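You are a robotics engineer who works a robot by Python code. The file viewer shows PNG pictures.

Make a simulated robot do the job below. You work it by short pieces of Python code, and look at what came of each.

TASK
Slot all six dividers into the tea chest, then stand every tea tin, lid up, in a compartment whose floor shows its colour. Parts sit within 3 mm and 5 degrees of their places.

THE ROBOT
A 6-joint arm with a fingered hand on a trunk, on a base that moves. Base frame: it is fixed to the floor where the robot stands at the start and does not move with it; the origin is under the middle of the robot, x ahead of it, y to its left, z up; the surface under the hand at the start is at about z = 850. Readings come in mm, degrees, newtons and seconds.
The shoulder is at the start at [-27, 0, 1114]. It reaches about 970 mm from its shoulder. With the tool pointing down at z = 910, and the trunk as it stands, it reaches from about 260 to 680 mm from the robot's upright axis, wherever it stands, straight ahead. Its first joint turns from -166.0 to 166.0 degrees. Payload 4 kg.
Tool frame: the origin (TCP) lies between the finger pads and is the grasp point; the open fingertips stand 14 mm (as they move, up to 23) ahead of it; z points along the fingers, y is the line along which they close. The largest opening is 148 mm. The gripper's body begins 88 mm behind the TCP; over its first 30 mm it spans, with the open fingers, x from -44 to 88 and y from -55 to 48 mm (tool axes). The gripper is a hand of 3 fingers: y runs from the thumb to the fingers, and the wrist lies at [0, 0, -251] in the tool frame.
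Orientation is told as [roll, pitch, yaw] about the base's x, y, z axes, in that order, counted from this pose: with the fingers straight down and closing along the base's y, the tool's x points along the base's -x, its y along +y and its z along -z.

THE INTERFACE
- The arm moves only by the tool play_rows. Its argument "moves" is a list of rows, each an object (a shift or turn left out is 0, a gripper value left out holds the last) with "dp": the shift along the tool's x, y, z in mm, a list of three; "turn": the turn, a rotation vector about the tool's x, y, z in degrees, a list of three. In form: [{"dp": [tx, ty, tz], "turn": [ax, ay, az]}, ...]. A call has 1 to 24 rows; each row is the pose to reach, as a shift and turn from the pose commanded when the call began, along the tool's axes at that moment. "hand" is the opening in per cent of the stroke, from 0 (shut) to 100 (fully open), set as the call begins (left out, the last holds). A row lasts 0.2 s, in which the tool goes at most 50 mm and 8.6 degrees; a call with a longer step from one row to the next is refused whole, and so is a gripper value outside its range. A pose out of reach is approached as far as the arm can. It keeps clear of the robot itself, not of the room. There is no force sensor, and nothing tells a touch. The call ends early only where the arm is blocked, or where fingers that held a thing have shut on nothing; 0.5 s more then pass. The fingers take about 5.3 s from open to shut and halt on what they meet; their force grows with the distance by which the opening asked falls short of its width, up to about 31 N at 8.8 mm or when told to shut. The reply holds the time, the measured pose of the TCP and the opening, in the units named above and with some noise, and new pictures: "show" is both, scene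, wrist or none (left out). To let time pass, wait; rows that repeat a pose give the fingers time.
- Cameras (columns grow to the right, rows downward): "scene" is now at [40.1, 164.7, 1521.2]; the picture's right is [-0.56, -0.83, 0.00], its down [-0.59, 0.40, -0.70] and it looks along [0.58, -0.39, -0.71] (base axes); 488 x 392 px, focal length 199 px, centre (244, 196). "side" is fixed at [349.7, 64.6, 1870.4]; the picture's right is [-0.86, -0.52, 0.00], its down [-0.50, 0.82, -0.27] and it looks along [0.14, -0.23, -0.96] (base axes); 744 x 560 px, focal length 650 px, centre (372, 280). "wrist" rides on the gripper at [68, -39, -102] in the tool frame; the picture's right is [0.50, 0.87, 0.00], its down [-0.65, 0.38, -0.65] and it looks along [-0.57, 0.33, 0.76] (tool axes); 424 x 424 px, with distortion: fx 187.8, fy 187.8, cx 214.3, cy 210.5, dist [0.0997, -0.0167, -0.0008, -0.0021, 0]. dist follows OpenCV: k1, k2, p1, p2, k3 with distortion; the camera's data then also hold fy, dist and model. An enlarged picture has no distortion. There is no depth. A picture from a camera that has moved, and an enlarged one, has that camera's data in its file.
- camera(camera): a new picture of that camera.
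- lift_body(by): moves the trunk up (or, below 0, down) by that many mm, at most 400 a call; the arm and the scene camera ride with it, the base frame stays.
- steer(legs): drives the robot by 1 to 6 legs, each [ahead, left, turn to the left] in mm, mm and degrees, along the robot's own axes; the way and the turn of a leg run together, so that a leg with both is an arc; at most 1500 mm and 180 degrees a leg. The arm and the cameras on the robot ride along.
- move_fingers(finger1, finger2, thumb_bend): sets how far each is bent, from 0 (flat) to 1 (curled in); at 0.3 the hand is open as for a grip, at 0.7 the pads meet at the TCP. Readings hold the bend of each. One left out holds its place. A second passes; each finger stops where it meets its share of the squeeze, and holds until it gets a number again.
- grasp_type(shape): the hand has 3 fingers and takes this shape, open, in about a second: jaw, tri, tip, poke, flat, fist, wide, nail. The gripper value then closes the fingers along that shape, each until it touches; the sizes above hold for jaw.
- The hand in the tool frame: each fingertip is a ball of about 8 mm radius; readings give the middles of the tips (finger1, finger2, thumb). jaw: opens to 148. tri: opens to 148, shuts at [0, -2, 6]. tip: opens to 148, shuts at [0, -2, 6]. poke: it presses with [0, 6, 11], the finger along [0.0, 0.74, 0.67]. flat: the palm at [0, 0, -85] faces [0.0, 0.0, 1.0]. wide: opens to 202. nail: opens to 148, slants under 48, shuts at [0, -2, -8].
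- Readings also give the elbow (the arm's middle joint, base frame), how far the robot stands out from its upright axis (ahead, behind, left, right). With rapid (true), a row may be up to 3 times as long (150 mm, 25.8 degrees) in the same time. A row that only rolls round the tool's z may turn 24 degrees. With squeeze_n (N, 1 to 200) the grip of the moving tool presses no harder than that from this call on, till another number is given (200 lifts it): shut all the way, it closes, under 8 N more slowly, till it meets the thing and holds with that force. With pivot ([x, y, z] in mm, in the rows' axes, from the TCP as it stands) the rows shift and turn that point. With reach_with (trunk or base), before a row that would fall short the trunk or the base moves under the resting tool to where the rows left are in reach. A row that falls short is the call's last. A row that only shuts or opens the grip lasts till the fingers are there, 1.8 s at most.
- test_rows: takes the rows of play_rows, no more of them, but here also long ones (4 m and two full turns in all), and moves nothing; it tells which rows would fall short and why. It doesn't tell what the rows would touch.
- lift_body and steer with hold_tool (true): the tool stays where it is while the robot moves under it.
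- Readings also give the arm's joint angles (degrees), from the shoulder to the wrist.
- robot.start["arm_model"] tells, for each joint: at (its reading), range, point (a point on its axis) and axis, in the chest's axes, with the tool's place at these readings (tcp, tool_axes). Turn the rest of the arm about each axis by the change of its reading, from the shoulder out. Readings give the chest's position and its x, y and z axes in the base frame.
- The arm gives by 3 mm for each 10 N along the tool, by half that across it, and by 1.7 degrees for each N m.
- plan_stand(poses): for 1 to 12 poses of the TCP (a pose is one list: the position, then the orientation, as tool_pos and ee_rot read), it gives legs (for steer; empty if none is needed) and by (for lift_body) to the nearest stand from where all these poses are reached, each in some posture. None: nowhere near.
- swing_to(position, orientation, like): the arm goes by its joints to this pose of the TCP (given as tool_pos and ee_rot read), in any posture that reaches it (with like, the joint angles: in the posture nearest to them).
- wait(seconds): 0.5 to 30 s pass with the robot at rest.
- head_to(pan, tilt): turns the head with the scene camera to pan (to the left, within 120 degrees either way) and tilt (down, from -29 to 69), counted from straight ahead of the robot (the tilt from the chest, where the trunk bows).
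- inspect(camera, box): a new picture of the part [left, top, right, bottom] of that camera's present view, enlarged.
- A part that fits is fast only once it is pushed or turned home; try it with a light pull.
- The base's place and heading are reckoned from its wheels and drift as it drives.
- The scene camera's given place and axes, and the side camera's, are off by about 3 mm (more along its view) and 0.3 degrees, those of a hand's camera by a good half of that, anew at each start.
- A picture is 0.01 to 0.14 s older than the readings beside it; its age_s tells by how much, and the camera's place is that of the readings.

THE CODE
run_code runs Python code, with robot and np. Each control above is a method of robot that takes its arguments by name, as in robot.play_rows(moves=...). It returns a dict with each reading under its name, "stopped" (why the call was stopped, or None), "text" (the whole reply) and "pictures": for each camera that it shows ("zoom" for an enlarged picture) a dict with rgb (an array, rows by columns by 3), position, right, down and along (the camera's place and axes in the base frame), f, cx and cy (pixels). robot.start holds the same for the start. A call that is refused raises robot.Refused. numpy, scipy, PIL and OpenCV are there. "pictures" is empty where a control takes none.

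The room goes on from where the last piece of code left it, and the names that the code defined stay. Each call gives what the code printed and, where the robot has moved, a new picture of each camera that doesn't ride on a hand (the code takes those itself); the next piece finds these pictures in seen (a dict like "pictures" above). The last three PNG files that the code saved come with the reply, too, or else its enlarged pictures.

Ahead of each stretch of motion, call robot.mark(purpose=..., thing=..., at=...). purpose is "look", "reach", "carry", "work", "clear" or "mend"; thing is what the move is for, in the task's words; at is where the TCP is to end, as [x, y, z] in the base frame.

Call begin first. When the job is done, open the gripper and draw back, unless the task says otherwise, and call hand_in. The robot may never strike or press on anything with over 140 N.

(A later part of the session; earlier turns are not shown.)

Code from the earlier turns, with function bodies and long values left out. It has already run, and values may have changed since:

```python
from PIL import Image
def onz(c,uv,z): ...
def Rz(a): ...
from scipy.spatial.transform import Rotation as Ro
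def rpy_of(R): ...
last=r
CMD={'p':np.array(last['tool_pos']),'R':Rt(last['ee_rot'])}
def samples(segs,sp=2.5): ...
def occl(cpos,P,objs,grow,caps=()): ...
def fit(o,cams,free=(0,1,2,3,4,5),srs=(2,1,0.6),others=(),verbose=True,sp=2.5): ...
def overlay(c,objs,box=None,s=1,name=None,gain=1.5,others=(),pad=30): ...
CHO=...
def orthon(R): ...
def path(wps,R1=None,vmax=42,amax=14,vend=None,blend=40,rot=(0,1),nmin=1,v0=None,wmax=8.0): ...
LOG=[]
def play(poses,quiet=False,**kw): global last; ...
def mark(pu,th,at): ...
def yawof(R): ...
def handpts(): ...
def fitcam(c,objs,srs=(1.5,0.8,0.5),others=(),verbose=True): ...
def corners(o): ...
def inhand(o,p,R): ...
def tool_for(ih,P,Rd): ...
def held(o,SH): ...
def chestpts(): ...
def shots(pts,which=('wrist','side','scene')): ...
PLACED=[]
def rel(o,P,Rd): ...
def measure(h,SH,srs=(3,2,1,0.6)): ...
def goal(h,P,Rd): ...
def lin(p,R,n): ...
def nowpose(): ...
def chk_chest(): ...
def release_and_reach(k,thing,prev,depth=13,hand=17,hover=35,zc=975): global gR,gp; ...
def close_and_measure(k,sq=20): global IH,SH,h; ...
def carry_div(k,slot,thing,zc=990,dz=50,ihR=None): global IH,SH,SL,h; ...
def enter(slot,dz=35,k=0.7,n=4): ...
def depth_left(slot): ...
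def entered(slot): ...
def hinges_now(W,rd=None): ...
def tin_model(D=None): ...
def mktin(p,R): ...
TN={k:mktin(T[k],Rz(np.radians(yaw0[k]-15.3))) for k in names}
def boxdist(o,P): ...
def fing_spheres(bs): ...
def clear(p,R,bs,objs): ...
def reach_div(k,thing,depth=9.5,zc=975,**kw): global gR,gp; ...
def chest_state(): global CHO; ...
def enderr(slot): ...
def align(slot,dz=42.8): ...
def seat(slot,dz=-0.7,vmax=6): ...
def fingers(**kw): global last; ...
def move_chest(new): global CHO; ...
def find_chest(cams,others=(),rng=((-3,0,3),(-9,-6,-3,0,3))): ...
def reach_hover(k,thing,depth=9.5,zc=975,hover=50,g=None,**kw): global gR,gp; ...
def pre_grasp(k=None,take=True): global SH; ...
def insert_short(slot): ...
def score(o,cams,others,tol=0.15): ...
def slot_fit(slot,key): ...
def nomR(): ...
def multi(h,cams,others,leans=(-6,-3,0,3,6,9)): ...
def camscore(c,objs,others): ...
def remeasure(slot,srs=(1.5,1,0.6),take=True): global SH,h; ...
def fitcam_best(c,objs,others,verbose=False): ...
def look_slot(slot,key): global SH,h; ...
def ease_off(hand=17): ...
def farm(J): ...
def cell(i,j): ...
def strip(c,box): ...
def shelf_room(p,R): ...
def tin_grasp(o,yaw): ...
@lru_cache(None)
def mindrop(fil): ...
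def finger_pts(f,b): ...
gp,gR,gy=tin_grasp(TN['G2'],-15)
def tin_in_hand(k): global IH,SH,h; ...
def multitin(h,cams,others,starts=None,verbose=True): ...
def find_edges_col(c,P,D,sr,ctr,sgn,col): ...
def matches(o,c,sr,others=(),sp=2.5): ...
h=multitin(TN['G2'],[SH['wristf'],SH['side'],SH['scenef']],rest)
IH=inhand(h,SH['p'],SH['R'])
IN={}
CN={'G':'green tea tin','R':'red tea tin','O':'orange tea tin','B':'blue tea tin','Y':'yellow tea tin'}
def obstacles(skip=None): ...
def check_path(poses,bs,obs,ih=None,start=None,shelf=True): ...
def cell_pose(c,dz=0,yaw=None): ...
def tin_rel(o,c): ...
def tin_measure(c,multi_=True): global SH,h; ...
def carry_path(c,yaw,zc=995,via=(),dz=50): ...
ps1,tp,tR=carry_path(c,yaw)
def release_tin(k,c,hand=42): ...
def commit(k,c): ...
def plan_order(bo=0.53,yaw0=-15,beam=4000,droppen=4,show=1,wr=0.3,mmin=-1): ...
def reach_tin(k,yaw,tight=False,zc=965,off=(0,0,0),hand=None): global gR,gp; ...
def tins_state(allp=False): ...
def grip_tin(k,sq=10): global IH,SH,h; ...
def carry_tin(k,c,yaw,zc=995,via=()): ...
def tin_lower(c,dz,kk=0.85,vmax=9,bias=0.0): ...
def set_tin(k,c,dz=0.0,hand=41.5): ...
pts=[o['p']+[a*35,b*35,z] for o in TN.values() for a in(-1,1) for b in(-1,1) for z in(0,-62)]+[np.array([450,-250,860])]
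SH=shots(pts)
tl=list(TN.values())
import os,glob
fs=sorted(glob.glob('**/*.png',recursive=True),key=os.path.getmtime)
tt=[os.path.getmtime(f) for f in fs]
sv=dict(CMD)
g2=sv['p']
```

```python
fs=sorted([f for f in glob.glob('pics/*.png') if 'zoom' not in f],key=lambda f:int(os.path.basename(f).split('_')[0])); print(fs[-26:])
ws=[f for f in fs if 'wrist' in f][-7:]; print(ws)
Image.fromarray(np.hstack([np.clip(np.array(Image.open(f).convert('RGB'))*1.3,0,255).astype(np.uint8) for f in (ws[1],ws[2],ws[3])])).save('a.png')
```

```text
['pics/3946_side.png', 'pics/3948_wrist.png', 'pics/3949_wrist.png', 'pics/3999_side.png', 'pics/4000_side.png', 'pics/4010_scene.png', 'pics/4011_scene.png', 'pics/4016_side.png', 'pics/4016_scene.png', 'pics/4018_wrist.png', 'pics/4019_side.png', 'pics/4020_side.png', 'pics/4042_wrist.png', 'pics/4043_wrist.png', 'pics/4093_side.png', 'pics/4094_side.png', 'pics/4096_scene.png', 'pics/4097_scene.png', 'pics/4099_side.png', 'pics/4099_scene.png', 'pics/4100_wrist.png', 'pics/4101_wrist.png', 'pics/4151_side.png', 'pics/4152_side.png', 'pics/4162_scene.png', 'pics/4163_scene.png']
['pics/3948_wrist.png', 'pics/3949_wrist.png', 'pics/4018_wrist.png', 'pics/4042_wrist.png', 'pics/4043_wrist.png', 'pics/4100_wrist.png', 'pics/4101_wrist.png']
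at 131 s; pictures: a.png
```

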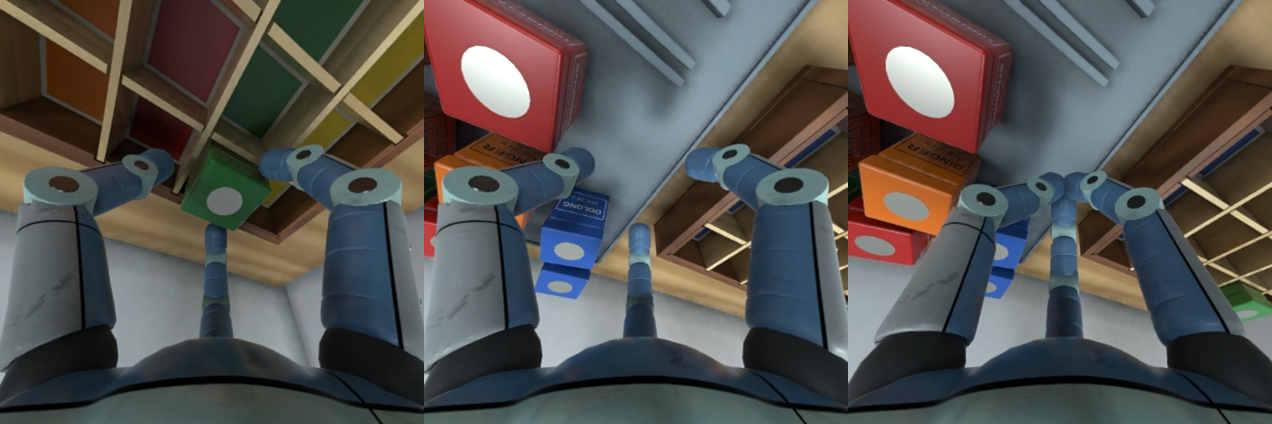

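```python
rest=[TN[j] for j in TN if j!='R3']
P=onz(SH['wrist'],(100+200/0.5,100+228/0.5),921.7)[0]; o=mktin(P,Rz(0)); o['col']='R'
Wf=fitcam(SH['wrist'],rest+[CHO]+PLACED,srs=(2.5,1.2,0.6),others=[o]); Cf=fitcam(SH['scene'],[TN[j] for j in('O3','O2','G1','B2','R1')],others=[o])
for j in range(2): o=multitin(o,[Wf,Cf],rest)
o=fit(dict(o,R=Rz(np.radians(yawof(o['R'])))),[Wf,Cf],free=(0,1,2,5),others=rest,srs=(1.5,0.7)); print(o['p']-TN['R3']['p']); TN['R3']=o
print([(y,clear(*tin_grasp(o,y)[:2],[0.53]*3,{j:TN[j] for j in TN if j!='R3'})[:2]) for y in(75,-15,-105,-195)])
overlay(Wf,[o]+rest,box=[100,100,1500,1700],s=0.5,name='a.png',gain=1.6)
J1=[(l['t'],l['joint angles'][0]) for l in LOG]; print([(round(b[0]-a[0],1),round(b[1]-a[1])) for a,b in zip(J1[:-1],J1[1:]) if abs(b[1]-a[1])>10])
```

```text
fitcam 762 0.7 dpos [-0.9  -0.74 -0.26] drot [-0.05  0.04 -0.05]
fitcam 967 0.61 dpos [-0.27  1.77 -0.41] drot [-0.12  0.02 -0.05]
   [353, 354, 353, 354, 182, 353, 353, 353, 201] ['wrist 228/297 0.04', 'scene 240/248 0.25']
   [353, 353, 354, 354, 353, 353, 353, 354, 354] ['wrist 228/297 0.04', 'scene 240/248 0.25']
[ 541.39 -264.97  921.26] [ 0.    0.   -7.53] ['wrist 174/296 0.03', 'scene 243/249 0.15']
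[-40.34237762 -78.56570723  -0.54939764]
[(75, [(-2.8, 'O3', 'f1'), (2.1, 'O1', 'th')]), (-15, [(-4.8, 'O3', 'th'), (9.1, 'O1', 'f2')]), (-105, [(2.5, 'O3', 'f2'), (20.4, 'O2', 'f2')]), (-195, [(4.0, 'O1', 'f1'), (23.1, 'O3', 'f2')])]
[(3.9, -42), (3.4, 41), (4.0, -43), (3.7, 30), (4.7, -36), (6.3, 37), (4.3, -31), (4.8, 55), (4.5, -50), (4.1, 52), (4.5, -44), (2.7, 22), (3.7, -32), (3.0, 23)]
at 131 s; pictures: a.png
```

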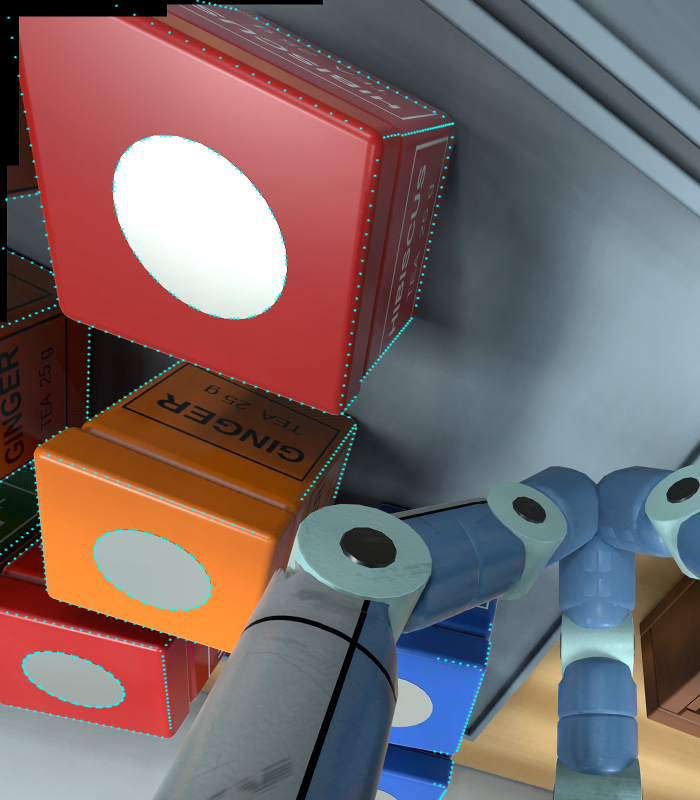

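```python
TN['R3']['p'][2]=921.7
def check_tins(cam,verbose=True):
    out=[]; allo=list(TN.values())+list(IN.values())+[CHO]+PLACED
    for k,o in list(TN.items())+list(IN.items()):
        ot=[q for q in allo if q is not o and np.linalg.norm(q['p']-o['p'])<200]; m=matches(o,cam,2,ot)
        Pl,_,I,_=samples(o['segs'],1.2); P=Pl[I>=16]@o['R'].T+o['p']
        if occl(cam['pos'],P,[],[],cam.get('caps',())).mean()>0.3: continue
        if m is None or len(m['e'])<40: out.append((k,'LOST')); continue
        n=fit(o,[cam],free=(0,1,5),others=ot,srs=(3,1.5,0.7),verbose=False); d=np.linalg.norm(n['p']-o['p']); a=yawof(n['R'])-yawof(o['R'])
        if d>0.8 or abs(a)>1: out.append((k,(n['p']-o['p']).round(1).tolist(),round(a,1),n['info']))
    if verbose: print('tins moved:',out)
    return out
def reach_tin(k,yaw,zc=980,off=(0,0,0),hand=None,purpose='reach',hover=27):
    global gp,gR
    gp,gR,gy=tin_grasp(TN[k],yaw); gp=gp+gR@np.array(off,float); p0=CMD['p'].copy(); bias=np.array([0.3,-0.6,0.0]); g2=gp-bias
    ps1=path([[p0[0],p0[1],zc],[g2[0],g2[1],zc],g2+[0,0,hover]],gR,blend=[(26,45),(40,18)],rot=(min(0.3,36/(np.linalg.norm(p0-g2)+80)),0.93),vmax=36,amax=8)
    chk=check_path(ps1,last['bend'],obstacles()); print('reach',k,len(ps1),chk)
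    assert chk[0][0][0]>-1.5 and chk[1]>12
    mark(purpose,CN[k[0]],gp); play(ps1,**({'hand':hand} if hand else {}))
    s=tins_state(); check_tins(s['side'])
    global SH
    SH=shots(None,('wrist',)); objs=list(TN.values())
    Wf=fitcam(SH['wrist'],objs+[CHO]+PLACED,srs=(3,2,1.2,0.6),others=list(IN.values()),verbose=False) if len(objs)>4 else SH['wrist']
    D=orthon(Wf['R'].T@SH['wrist']['R']); pt=Wf['pos']+D@(SH['p']-SH['wrist']['pos'])
    o=fit(TN[k],[Wf],free=(0,1,2,5),others=[q for q in objs if q is not TN[k]],srs=(4,3,2,1,0.7),verbose=False); d=o['p']-TN[k]['p']
    err=pt-CMD['p']-d; print('hand err',err.round(1),'tin',d.round(1),round(yawof(o['R'])-yawof(TN[k]['R']),1),o['info'],clear(gp,gR,last['bend'],TN))
    overlay(Wf,[o],box=[350,250,2250,1950],s=0.35,name='b.png',gain=1.8)
    assert np.abs(err).max()<4 and score(o,[Wf],[])>80 and last['opening']>58
    play(path([gp-0.7*err-0.3*bias],gR,vmax=8,amax=4))
reach_tin('R3',-105,hand=41.5,purpose='mend',zc=970); grip_tin('R3')
```

```text
reach R3 15 ([(12.6, 'finger', 'R3', 14), (28.9, 'finger', 'B3', 0), (36.9, 'finger', 'O3', 14)], 55.0)
t 134.8 n 15 [538.5, -264.7, 948.0] [0.1, 0.0, -97.7] err [ 0.4 -0.7  0.1] open 60.1 [0.54, 0.53, 0.54] [[32.3, 18.5, 5.4], [-34.0, 19.3, 6.6], [-0.7, -39.3, 5.9]] chest [20.7, -105.3, 1119.5]
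chest moved [ 0. -0.  0.] 0.0 ['side 897/897 0.04']
tins moved: []
hand err [ 0.4 -1.6 -0.6] tin [-0.5  0.7  0.7] 0.4 ['wrist 242/275 0.10'] [(1.5, 'R3', 'f1'), (2.8, 'O3', 'f2'), (20.6, 'O2', 'f2')]
t 136.0 n 5 [538.7, -265.5, 921.3] [0.0, -0.2, -97.6] err [ 0.7 -2.2  0. ] open 60.1 [0.54, 0.53, 0.54] [[32.3, 18.5, 5.4], [-34.0, 19.3, 6.6], [-0.7, -39.3, 5.9]] chest [20.8, -105.4, 1119.5]
t 137.4 n 1 [538.6, -265.6, 921.1] [0.0, -0.2, -97.6] err [ 0.6 -2.3 -0.2] open 43.4 [0.58, 0.56, 0.6] [[26.3, 14.1, 5.4], [-30.4, 16.2, 4.9], [-0.9, -24.0, 5.2]] chest [20.8, -105.4, 1119.5]
   [173, 173, 173, 173, 173, 173, 173, 173, 173] ['wrist 191/198 0.03']
in hand [-1.5  4.4 -0.6] moved [ 1.1 -1.7 -0.4] [ 0.4  1.1 -0.6]
at 137 s; pictures: scene, side, b.png
```

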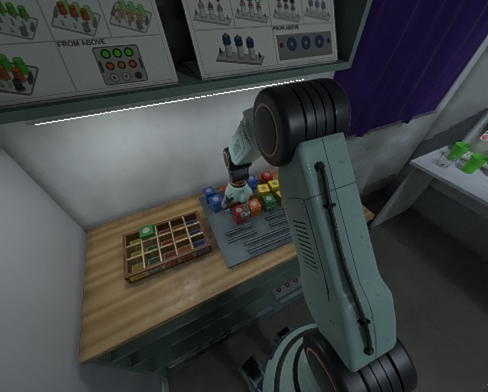

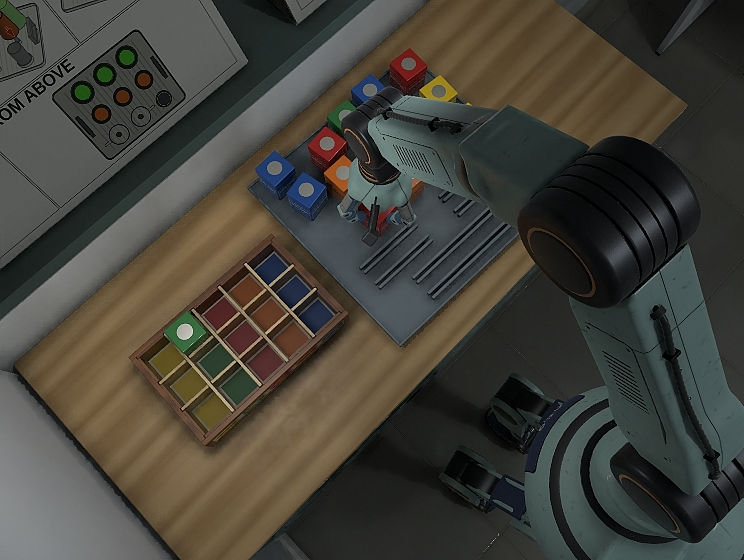

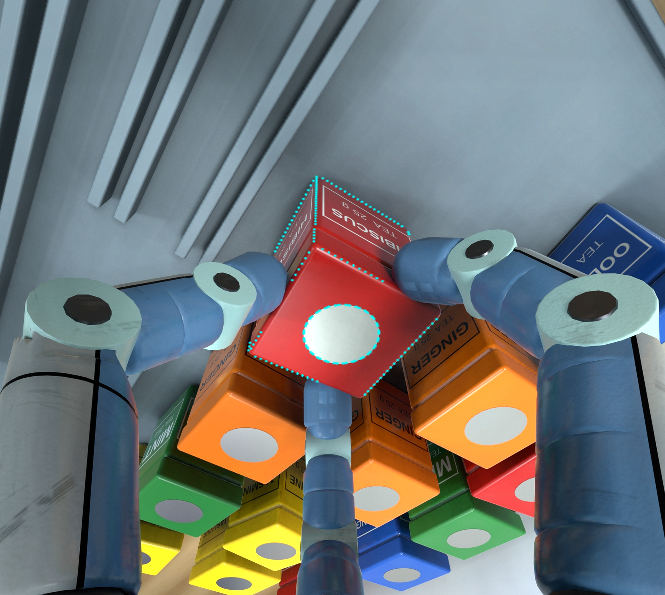

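```python
def carry_path(c,yaw,zc=1003,via=(),dz=70,b0=(20,25),rot=(0.22,0.9),z1=None):
    ty=yaw+yawof(h['R'])-rpy_of(CMD['R'])[2]; tp,tR=tool_for(IH,*cell_pose(c,dz,ty)); p0=CMD['p'].copy()
    return path([[p0[0],p0[1],z1 or zc],*via,[tp[0],tp[1],zc],tp],tR,blend=[b0]+[40]*len(via)+[(35,9)],rot=rot,v0=(10,12),vmax=34,amax=8),tp,tR
def carry_tin(k,c,yaw,**kw):
    ps1,tp,tR=carry_path(c,yaw,**kw); chk=check_path(ps1,last['bend'],obstacles(k),IH); print('carry',len(ps1),rpy_of(tR).round(1),chk)
    assert min([d for d,w,_,i in chk[0] if i>0]+[9])>4 and chk[1]>10
    mark('carry',CN[k[0]],[tp[0],tp[1],922]); play(ps1); return tin_measure(c)
def tin_lower(c,dz,kk=0.85,vmax=9,bias=0.0):
    y=yawof(h['R']); z0=tin_rel(h,c)[0][2]; rows=[]
    P,Rd=cell_pose(c,dz,y); Rd=Ro.from_rotvec(0.2*Ro.from_matrix(h['R']@Rd.T).as_rotvec()).as_matrix()@Rd; P=P-[0,0,62]+62*Rd[:,2]
    pe,R=goal(h,P,Rd); b=tin_rel(h,c)[0]; pe=pe+(1-kk)*CHO['R']@np.array([b[0],b[1],0])-bias*R[:,1]
    if z0>41: zs=[z0-(z0-43)*f for f in((0.15,0.45,0.77,1.0) if z0>55 else (0.4,1.0))]+[39.5,36.5,dz]
    else:
        n=max(3,int(np.ceil((z0-dz)/6.5))); u=np.linspace(0,1,n+1)[1:]; zs=z0+(dz-z0)*(0.4*u+0.6*(3*u*u-2*u**3))
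    rv=Ro.from_matrix(R@CMD['R'].T).as_rotvec(); n0=max(1,int(np.ceil(np.degrees(np.linalg.norm(rv))/3)))
    for i,z in enumerate(zs):
        f=min(1,(i+1)/n0); p=pe+[0,0,z-dz]; p[:2]=CMD['p'][:2]+f*(p[:2]-CMD['p'][:2]); rows.append((p,Ro.from_rotvec(rv*f).as_matrix()@CMD['R']))
    play(rows)
carry_tin('R3',(1,0),-15); set_tin('R3',(1,0),hand=42)
```

```text
carry 18 [  1.1  -0.4 -14.6] ([(7.4, 'finger', 'O3', 0), (12.2, 'tin', '(1, 1)', 17), (22.4, 'tin', 'O3', 0)], 19.0)
t 141.5 n 18 [664.6, -4.3, 992.9] [1.4, -0.6, -14.5] err [-0.8  0.2  0. ] open 42.7 [0.57, 0.56, 0.61] [[27.1, 16.4, 5.8], [-29.3, 17.0, 4.6], [-0.2, -22.8, 4.7]] chest [20.8, -105.4, 1119.5]
  cam [1155] 1333 [-0.4 -1.6  0.1] [ 0.11 -0.05 -0.05]
   [234, 234, 236, 139, 224] ['wrist 161/198 0.06', 'scene 160/195 0.17']
  bottom [-0.37  0.32 70.44] top [-1.24  0.33 70.44] rot [-0.01 -0.81 -0.16] slip [ 0.05  1.43 -0.12] [-0.5 -0.5 -0.2]
t 143.3 n 7 [667.3, -4.2, 955.6] [1.1, 0.1, -14.6] err [1.  0.8 0.1] open 41.9 [0.57, 0.56, 0.61] [[27.1, 16.4, 5.8], [-29.3, 17.0, 4.6], [-0.2, -22.8, 4.7]] chest [20.9, -105.4, 1119.5]
  cam [983] 1150 [-0.4 -0.6  0.1] [ 0.05 -0.13 -0.05]
   [213, 213, 213, 212, 215] ['wrist 158/196 0.07', 'scene 128/158 0.14']
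  bottom [ 1.02  1.45 32.98] top [ 0.37  0.66 32.97] rot [ 0.72 -0.6   0.48] slip [ 0.57  0.05 -0.89] [ 0.8 -0.7  0.7]
t 144.9 n 6 [666.6, -7.5, 923.3] [0.4, 0.4, -15.2] err [ 1.  -1.3  0.8] open 41.6 [0.57, 0.56, 0.61] [[27.1, 16.4, 5.8], [-29.6, 17.0, 4.6], [-0.2, -22.8, 4.7]] chest [20.8, -105.4, 1119.5]
  cam [827] 975 [-1.5  0.1 -0.1] [-0.12  0.03 -0.07]
   [192, 193, 192, 193, 192] ['wrist 131/131 0.05', 'scene 90/90 0.15']
  bottom [ 0.16 -1.25 -0.21] top [ 0.62 -1.26 -0.22] rot [ 0.01  0.42 -0.28] slip [-0.24 -0.02  0.48] [ 0.2  0.6 -0.3]
t 146.1 n 1 [666.7, -7.5, 923.3] [0.4, 0.4, -15.2] err [ 1.1 -1.3  0.8] open 63.5 [0.53, 0.53, 0.53] [[34.3, 19.8, 6.4], [-34.8, 19.8, 5.7], [0.6, -39.0, 5.7]] chest [20.8, -105.4, 1119.5]
  cam [826] 967 [-1.4  0.1 -0. ] [-0.13  0.03 -0.07]
   [220] ['wrist 159/164 0.07', 'scene 104/110 0.16']
  bottom [ 0.49 -0.51 -0.34] top [ 0.76 -0.59 -0.34] rot [ 0.08  0.25 -0.39] slip [ 0.2   0.55 -0.12] [ 0.  -0.2 -0.1]
at 146 s; pictures: scene, side, a.png
```

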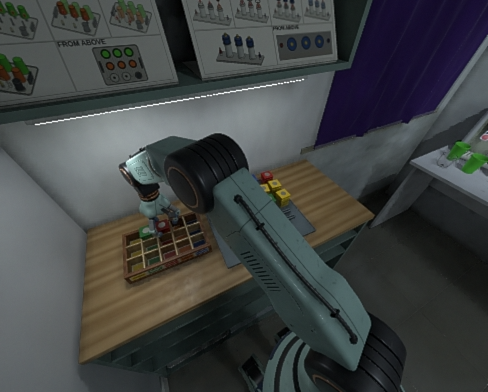

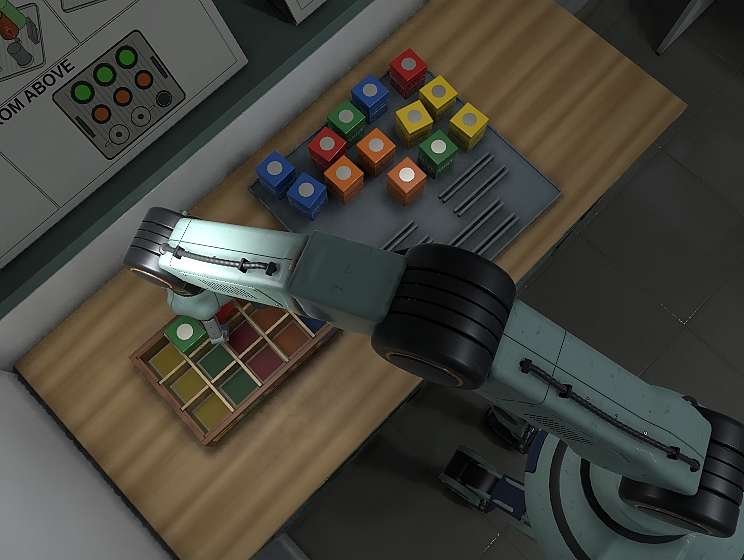

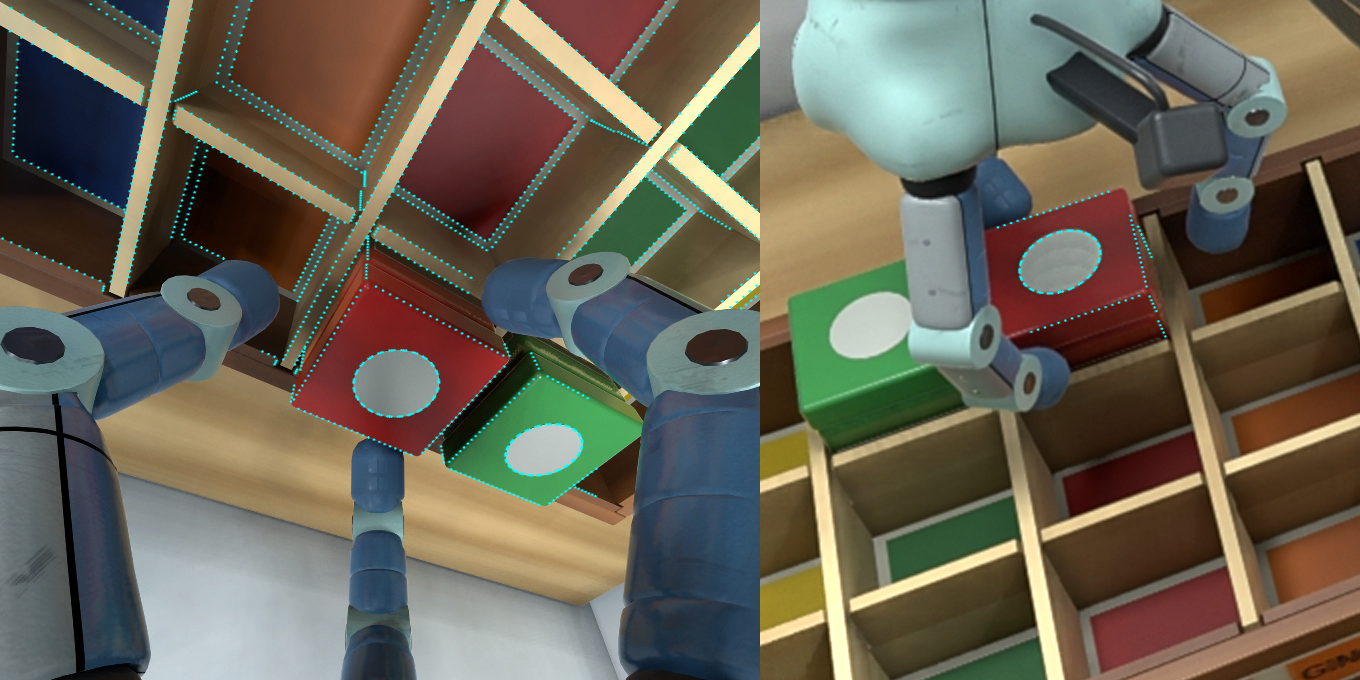

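```python
reach_tin('O3',-105,off=(1.0,0,0)); grip_tin('O3'); check_tins(SH['side']);
```

```text
reach O3 18 ([(1.2, 'finger', '(1, 0)', 0), (8.0, 'finger', 'chest', 0), (9.7, 'finger', 'd0', 0)], 33.0)
t 149.9 n 18 [528.6, -333.7, 946.8] [0.1, 0.1, -106.6] err [ 1.3 -0.1 -1.1] open 63.2 [0.53, 0.53, 0.53] [[34.3, 19.8, 6.4], [-34.8, 19.8, 5.7], [0.6, -39.0, 5.7]] chest [20.8, -105.4, 1119.5]
chest moved [-0. -0.  0.] 0.0 ['side 830/830 0.04']
tins moved: []
hand err [ 0.6 -2.  -0.7] tin [-0.2  0.6  0.8] 0.1 ['wrist 278/280 0.07'] [(0.7, 'G3', 'f2'), (2.1, 'O3', 'f2'), (18.0, 'O1', 'f1')]
t 151.2 n 5 [527.1, -331.7, 919.1] [0.1, 0.1, -106.5] err [-0.   0.9 -2.3] open 63.2 [0.53, 0.53, 0.53] [[34.3, 19.8, 6.4], [-34.8, 19.8, 5.7], [0.6, -39.0, 5.7]] chest [20.8, -105.4, 1119.5]
t 153.0 n 1 [527.1, -331.7, 919.1] [0.1, 0.1, -106.5] err [-0.   0.9 -2.3] open 41.8 [0.58, 0.56, 0.61] [[27.6, 14.8, 6.4], [-29.6, 16.6, 5.3], [0.1, -22.2, 5.7]] chest [20.8, -105.4, 1119.5]
   [186, 186, 186, 186, 186, 186, 186, 186, 186] ['wrist 197/197 0.03']
in hand [-1.2  6.5 -1.8] moved [ 3.7 -0.3 -1. ] [0.3 1.3 0.3]
tins moved: [('B1', 'LOST'), ('R1', 'LOST'), ('G1', 'LOST'), ('B3', 'LOST'), ('O1', 'LOST'), ((1, 1), 'LOST'), ((1, 0), 'LOST')]
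at 153 s; pictures: scene, side, b.png
```

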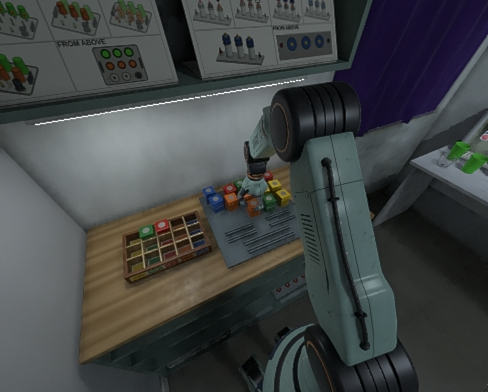

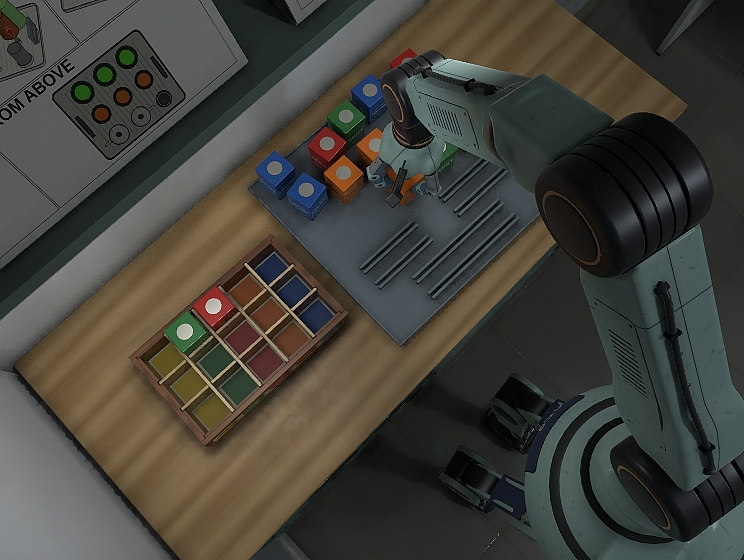

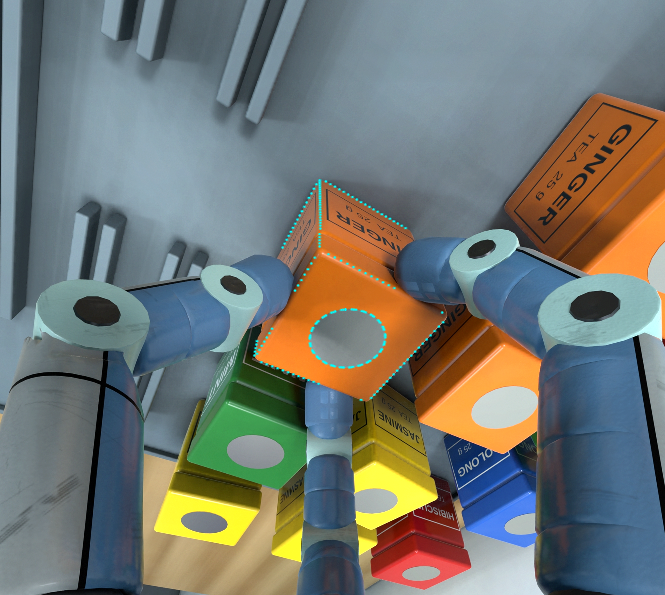

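```python
carry_tin('O3',(1,-1),-15,zc=1000); set_tin('O3',(1,-1),hand=42.5)
```

```text
carry 19 [  1.5  -0.2 -15.3] ([(5.8, 'finger', 'G3', 0), (10.7, 'tin', '(1, 0)', 18), (18.0, 'tin', 'O1', 8)], 20.0)
t 157.2 n 19 [652.4, -57.2, 990.8] [1.5, -0.3, -15.5] err [ 1.1  0.5 -0.8] open 41.2 [0.58, 0.56, 0.62] [[27.6, 14.8, 6.4], [-29.8, 16.5, 5.0], [0.6, -20.7, 5.2]] chest [20.9, -105.4, 1119.5]
  cam [1092] 1247 [-0.4 -1.1  1.3] [-0.04  0.   -0.13]
   [228, 228, 228, 228, 228] ['wrist 171/194 0.06', 'scene 131/183 0.16', 'side 2/12 0.27']
  bottom [ 0.35  2.16 69.21] top [ 0.7   1.49 69.2 ] rot [ 0.62  0.32 -0.15] slip [ 0.82  1.01 -0.46] [0.6 0.3 0.1]
t 159.0 n 7 [652.8, -59.6, 956.1] [0.9, -0.4, -15.0] err [ 2.4 -0.8  0.6] open 41.5 [0.58, 0.56, 0.62] [[27.0, 14.4, 6.0], [-29.8, 16.5, 5.0], [0.6, -20.7, 5.2]] chest [20.9, -105.4, 1119.5]
  cam [879] 1030 [-0.1 -0.8  0.4] [ 0.   -0.05 -0.18]
   [225, 224, 225, 239, 224] ['wrist 163/166 0.04', 'scene 99/110 0.09', 'side 5/5 0.01']
  bottom [ 0.13 -1.95 34.4 ] top [ 0.25 -1.42 34.4 ] rot [-0.49  0.11  0.06] slip [-0.13 -0.13  0.26] [-0.4  0.2 -0.3]
t 160.5 n 6 [650.7, -58.9, 921.5] [1.3, -0.7, -15.0] err [ 0.4 -0.5  0.5] open 41.1 [0.58, 0.56, 0.62] [[27.0, 14.4, 6.0], [-30.0, 16.3, 4.6], [0.5, -21.6, 4.8]] chest [20.8, -105.4, 1119.5]
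  cam [738] 830 [-0.6 -1.4  0.5] [-0.04  0.08 -0.07]
   [167, 167, 167, 169, 168] ['wrist 125/130 0.03', 'scene 83/83 0.08']
  bottom [-1.29 -1.04  0.35] top [-1.49 -1.66  0.34] rot [ 0.58 -0.18 -0.72] slip [-0.21 -0.24  0.19] [ 0.6 -0.3 -0.8]
t 161.7 n 1 [650.6, -58.9, 921.6] [1.3, -0.7, -15.0] err [ 0.3 -0.5  0.6] open 64.5 [0.53, 0.52, 0.53] [[33.7, 20.1, 5.7], [-34.9, 19.7, 6.5], [-1.2, -38.2, 5.2]] chest [20.8, -105.4, 1119.5]
  cam [749] 842 [-0.6 -1.4  0.7] [-0.06  0.07 -0.07]
   [200] ['wrist 128/168 0.03', 'scene 112/112 0.15']
  bottom [-1.82 -1.    0.11] top [-1.23 -0.91  0.11] rot [-0.08  0.55 -0.11] slip [ 0.51  0.68 -0.33] [-0.4  0.9  0.6]
at 162 s; pictures: scene, side, a.png
```

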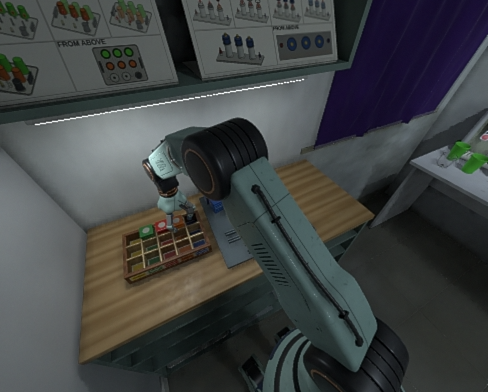

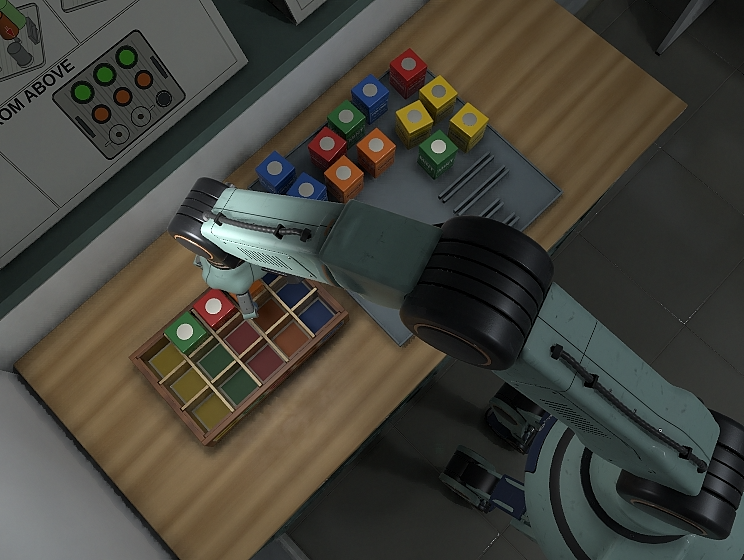

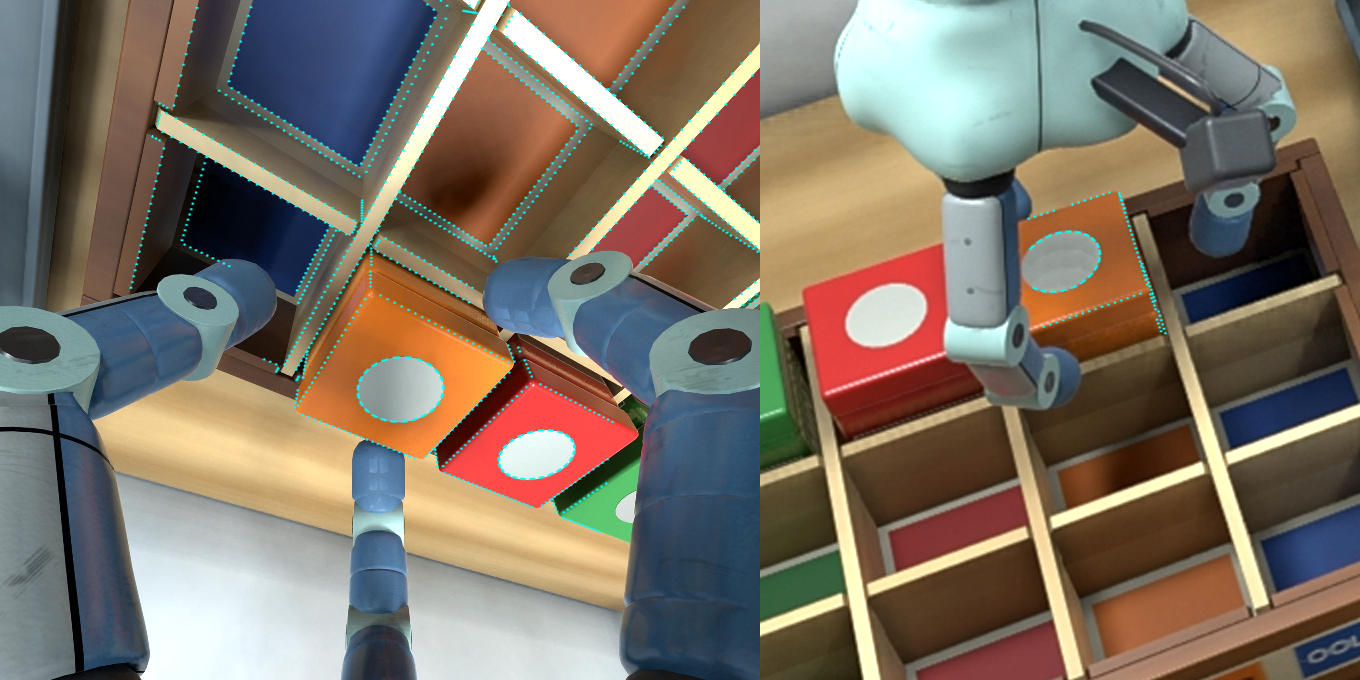

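```python
def tin_lower(c,dz,kk=0.85,vmax=9,bias=0.0):
    y=yawof(h['R']); z0=tin_rel(h,c)[0][2]; rows=[]
    P,Rd=cell_pose(c,dz,y); Rd=Ro.from_rotvec(0.3*Ro.from_matrix(h['R']@Rd.T).as_rotvec()).as_matrix()@Rd; P=P-[0,0,62]+62*Rd[:,2]
    pe,R=goal(h,P,Rd); b=tin_rel(h,c)[0]; pe=pe+CHO['R']@np.clip(0.4*np.array([b[0],b[1],0]),-0.8,0.8)-bias*0.7*R[:,1]
    if z0>41: zs=[z0-(z0-43)*f for f in((0.15,0.45,0.77,1.0) if z0>55 else (0.4,1.0))]+[39.5,36.5,dz]
    else:
        n=max(3,int(np.ceil((z0-dz)/6.5))); u=np.linspace(0,1,n+1)[1:]; zs=z0+(dz-z0)*(0.4*u+0.6*(3*u*u-2*u**3))
    rv=Ro.from_matrix(R@CMD['R'].T).as_rotvec(); n0=max(1,int(np.ceil(np.degrees(np.linalg.norm(rv))/3)))
    for i,z in enumerate(zs):
        f=min(1,(i+1)/n0); p=pe+[0,0,z-dz]; p[:2]=CMD['p'][:2]+f*(p[:2]-CMD['p'][:2]); rows.append((p,Ro.from_rotvec(rv*f).as_matrix()@CMD['R']))
    play(rows)
reach_tin('B3',-105,zc=975); grip_tin('B3')
ps1,tp,tR=carry_path((1,-2),-15,zc=998,z1=975,via=[[600,-180,995]]); print(np.array([p for p,R in ps1]).round(0),check_path(ps1,last['bend'],obstacles('B3'),IH))
```

```text
reach B3 15 ([(3.6, 'finger', '(1, -1)', 0), (7.6, 'finger', 'chest', 0), (8.2, 'finger', 'd0', 0)], 25.0)
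t 165.0 n 15 [648.4, -231.9, 947.5] [0.1, 0.3, -92.9] err [-0.7 -1.1 -0.3] open 63.9 [0.53, 0.53, 0.53] [[33.7, 20.1, 5.7], [-34.7, 20.8, 5.8], [-1.2, -38.2, 5.2]] chest [20.7, -105.4, 1119.5]
chest moved [-0.01 -0.    0.  ] 0.0 ['side 766/766 0.04']
tins moved: []
hand err [ 0.1 -1.9 -1. ] tin [-0.6  0.7  1. ] -0.2 ['wrist 241/280 0.07'] [(3.1, 'B3', 'f1'), (9.9, 'R1', 'f2'), (14.2, 'O1', 'f2')]
t 166.3 n 5 [650.4, -228.6, 920.5] [0.2, 0.3, -92.8] err [ 1.2  1.3 -1. ] open 63.9 [0.53, 0.53, 0.53] [[33.7, 20.1, 5.7], [-34.7, 20.8, 5.8], [-1.2, -38.2, 5.2]] chest [20.8, -105.4, 1119.5]
t 169.2 n 1 [650.4, -228.7, 920.5] [0.2, 0.3, -92.9] err [ 1.2  1.2 -1. ] open 26.5 [0.57, 0.57, 0.72] [[27.9, 16.3, 4.6], [-28.9, 15.4, 5.3], [0.4, -5.1, 3.2]] chest [20.8, -105.4, 1119.5]
   [18, 20, 20, 19, 33, 19, 11, 21, 24] ['wrist 30/177 0.01']
in hand [ 3.4  4.7 -4.8] moved [3.6 3.8 4. ] [-2.4  4.4 -2.1]
Traceback (most recent call last):
  File "code91", line 13, in <module>
    reach_tin('B3',-105,zc=975); grip_tin('B3')
                                 ~~~~~~~~^^^^^^
  File "code82", line 27, in grip_tin
    assert 38<last['opening']<50 and np.linalg.norm(h['p']-TN[k]['p'])<7 and np.abs(rv).max()<7
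           ^^^^^^^^^^^^^^^^^^^^^^^^^^^^^^^^^^^^^^^^^^^^^^^^^^^^^^^^^^^^^^^^^^^^^^^^^^^^^^^^^^^^
AssertionError
at 169 s; pictures: scene, side, b.png
```

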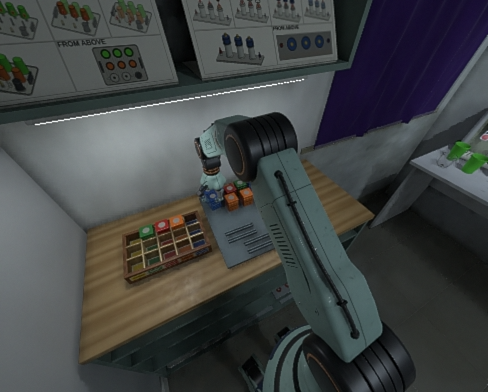

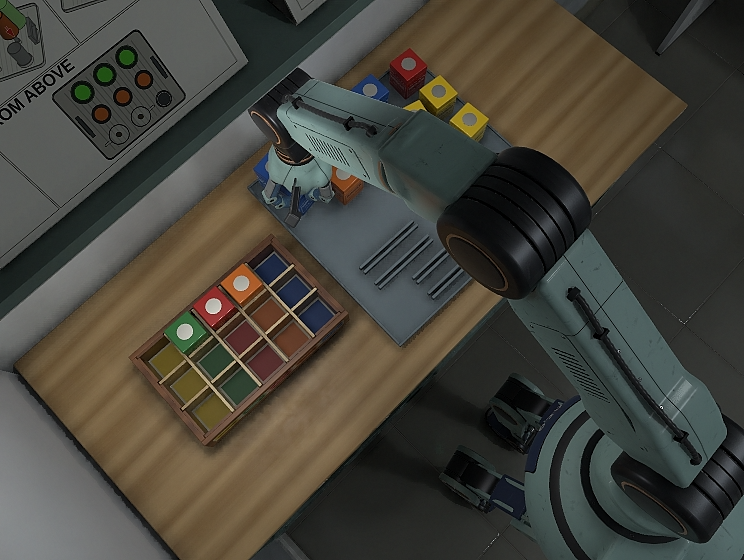

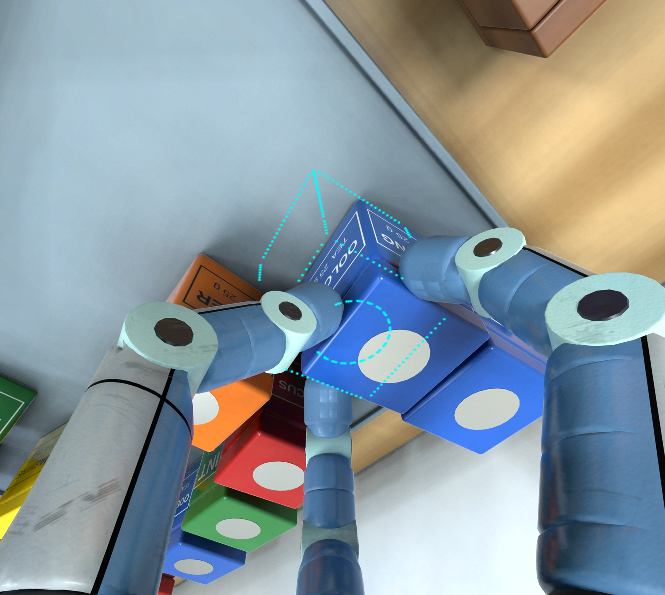

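```python
rest=[TN[j] for j in TN if j not in('B3','B1')]
SH=shots(np.vstack([corners(TN['B3']),corners(TN['B1'])+[10,0,0]]))
o=dict(TN['B3'],p=TN['B3']['p']+SH['R'][:,1]*20)
SH['wristf']=fitcam(SH['wrist'],rest,srs=(2.5,1.2,0.6),others=[o,TN['B1']])
h=multitin(o,[SH['wristf']],rest); h=multitin(h,[SH['wristf']],rest); IH=inhand(h,SH['p'],SH['R']); print(h['p']-TN['B3']['p'],Ro.from_matrix(TN['B3']['R'].T@h['R']).as_rotvec(degrees=True),IH[0])
b1=multitin(dict(TN['B1'],p=TN['B1']['p']+[4,0,0]),[SH['wristf']],rest+[h]); print(b1['p']-TN['B1']['p'],Ro.from_matrix(TN['B1']['R'].T@b1['R']).as_rotvec(degrees=True))
overlay(SH['wristf'],[h,b1],s=900,name='a.png',gain=1.6,pad=150); overlay(SH['scene'],[h,b1],s=700,name='b.png',gain=1.8,pad=60);
```

```text
fitcam 514 0.84 dpos [-2.19  1.34  0.95] drot [ 0.05 -0.01  0.09]
   [157, 157, 157, 157, 157, 157, 101, 157, 104] ['wrist 164/201 0.02']
   [157, 157, 157, 157, 157, 157, 101, 157, 157] ['wrist 164/201 0.02']
[20.73305792  0.59015491  1.19496754] [ 0.04672251  2.88482032 -1.72264426] [ 0.99685722 22.04713395 -1.92638707]
   [99, 99, 99, 99, 99, 99, 99, 99, 99] ['wrist 105/105 0.03']
[ 4.13433819 -0.75314531  0.82259444] [0.51443554 1.76409009 4.26869476]
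at 169 s; pictures: a.png, b.png
```

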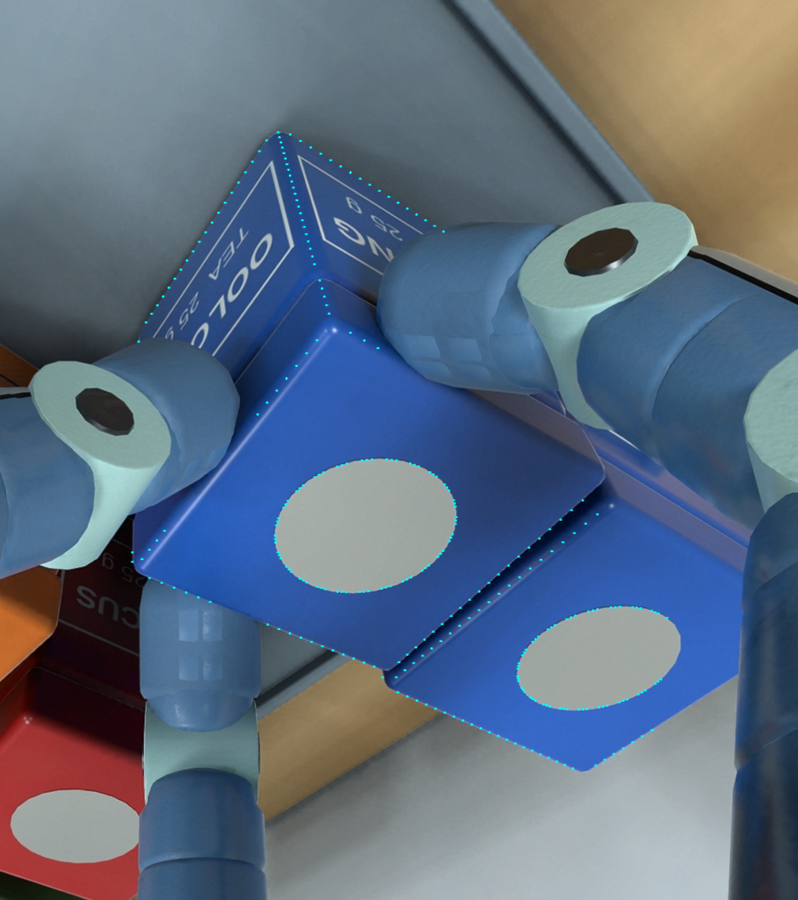

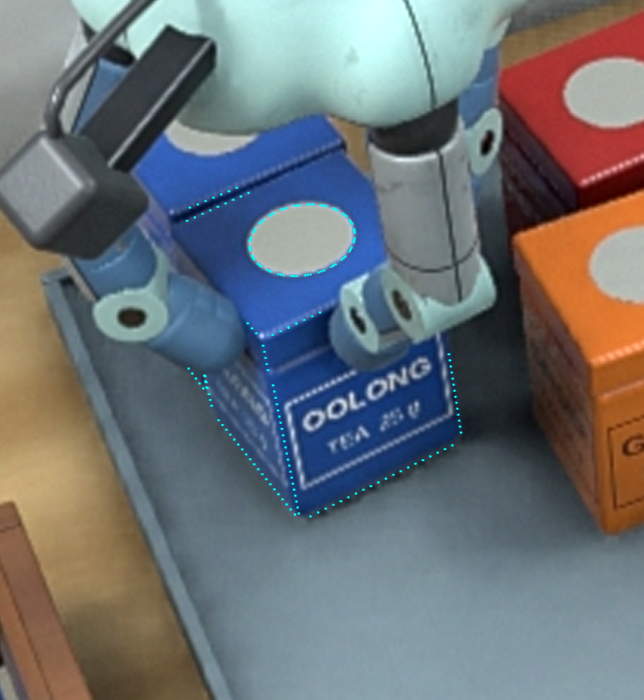

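```python
TN['B1']=dict(b1,R=Rz(np.radians(yawof(b1['R']))),p=np.array([b1['p'][0]-1.5,b1['p'][1],921.7]))
mark('mend',CN['B'],CMD['p'])
r=fingers(finger1=0.62,finger2=0.62,thumb_bend=0.72)
SH=shots(None,('wrist',)); SH['wristf']=fitcam(SH['wrist'],rest,srs=(2.5,1.2,0.6),others=[h,TN['B1']])
h=multitin(h,[SH['wristf']],rest); IH=inhand(h,SH['p'],SH['R']); print(Ro.from_matrix(TN['B3']['R'].T@h['R']).as_rotvec(degrees=True),IH[0])
ps1,tp,tR=carry_path((1,-2),-15,zc=998,z1=935,b0=(10,15),via=[[612,-222,975],[603,-170,998]],rot=(0.3,0.92)); print(np.array([p for p,R in ps1]).round(0),check_path(ps1,last['bend'],obstacles('B3'),IH))
overlay(SH['wristf'],[h],s=600,name='a.png',gain=1.6,pad=150);
```

```text
t 170.1 [650.2, -228.6, 920.6] open 21.7 [0.56, 0.56, 0.71] [[29.1, 15.1, 5.5], [-29.8, 15.9, 6.1], [0.5, -6.2, 4.8]] None
fitcam 522 0.72 dpos [-2.43  1.43  1.11] drot [ 0.09 -0.02  0.14]
   [156, 156, 156, 156, 156, 156, 104, 110, 156] ['wrist 163/198 0.02']
[ 0.45418018  1.44647163 -1.86301426] [ 1.20944858 21.52779058 -1.25786775]
[[ 649. -230.  926.]
 [ 645. -229.  938.]
 [ 633. -226.  953.]
 [ 623. -223.  964.]
 [ 617. -218.  971.]
 [ 612. -211.  978.]
 [ 609. -202.  983.]
 [ 607. -193.  988.]
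 [ 607. -183.  992.]
 [ 608. -173.  995.]
 [ 611. -163.  997.]
 [ 616. -153.  998.]
 [ 622. -144.  998.]
 [ 628. -135.  997.]
 [ 635. -127.  995.]
 [ 637. -124.  992.]] ([(1.3, 'tin', 'B1', 0), (10.0, 'tin', '(1, -1)', 15), (12.4, 'finger', 'O1', 1)], 20.0)
at 170 s; pictures: scene, side, a.png
```

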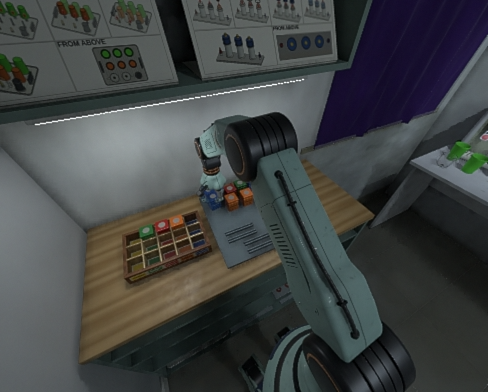

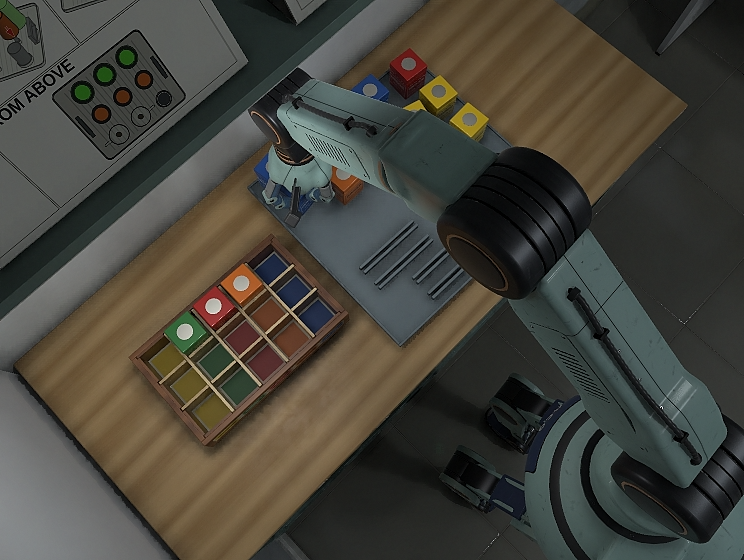

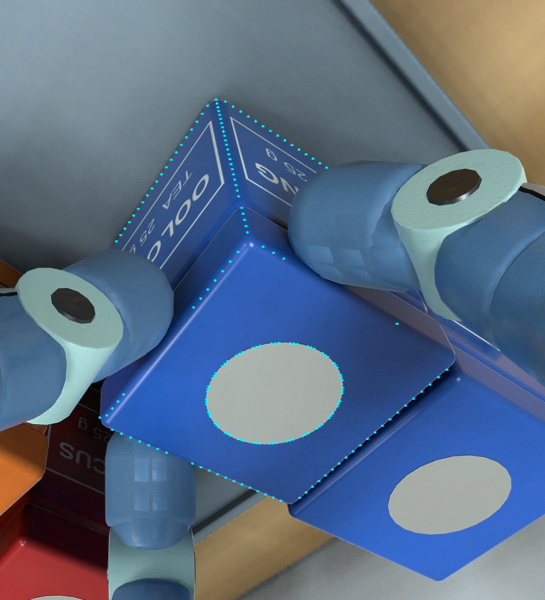

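```python
mark('carry',CN['B'],[tp[0],tp[1],922])
p0=CMD['p'].copy(); play([(p0+[-1.5,0,4],CMD['R']),(p0+[-5,0.5,11],CMD['R']),(p0+[-9,1,16],CMD['R'])])
IH0=IH; SH=shots(None,('wrist',)); h0=held(h,SH); SH['wristf']=fitcam(SH['wrist'],rest,srs=(2.5,1.2,0.6),others=[h0,TN['B1']])
h=multitin(h0,[SH['wristf']],rest); IH=inhand(h,SH['p'],SH['R']); rv=Ro.from_matrix(h0['R'].T@h['R']).as_rotvec(degrees=True); print(rv,IH[0])
overlay(SH['wristf'],[h],s=600,name='b.png',gain=1.6,pad=150)
assert np.abs(rv).max()<4 and np.linalg.norm(IH[0]-IH0[0])<3.5
carry_tin('B3',(1,-2),-15,zc=998,z1=945,b0=(6,15),via=[[615,-215,980],[607,-170,998]],rot=(0.2,0.92));
```

```text
t 171.2 n 3 [640.6, -229.2, 938.2] [0.2, 0.3, -92.8] err [ 0.4 -0.3  0.7] open 21.7 [0.56, 0.56, 0.71] [[30.0, 15.7, 5.5], [-29.8, 15.9, 6.1], [0.5, -6.2, 4.8]] chest [20.9, -105.4, 1119.5]
fitcam 710 0.87 dpos [-0.63  0.93  0.55] drot [ 0.02  0.14 -0.21]
   [158, 158, 158, 158, 158, 158, 158, 158, 101] ['wrist 166/195 0.02']
[-0.3687807   2.88605785 -0.23036963] [ 0.28035827 23.13872749  0.21192971]
carry 15 [  4.6  -0.1 -12.9] ([(9.7, 'tin', 'B1', 0), (10.0, 'tin', '(1, -1)', 14), (10.4, 'finger', 'O1', 0)], 20.0)
t 174.6 n 15 [635.2, -126.4, 991.1] [4.7, -0.1, -12.9] err [-0.3 -0.8 -0.8] open 21.7 [0.56, 0.56, 0.71] [[30.0, 15.7, 5.5], [-29.8, 15.9, 6.1], [0.5, -6.2, 4.8]] chest [20.8, -105.4, 1119.5]
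  cam [876] 1007 [-1.7 -0.2  0.6] [-0.05 -0.13 -0.  ]
   [352, 351, 350, 350, 352] ['wrist 196/199 0.06', 'scene 200/200 0.20', 'side 65/126 0.11']
  bottom [ 0.75  0.33 70.17] top [ 0.55  0.37 70.17] rot [-0.04 -0.18  0.26] slip [ 0.31  0.2  -0.3 ] [-0.4  0.1  0.1]
at 175 s; pictures: scene, side, b.png, a.png
```

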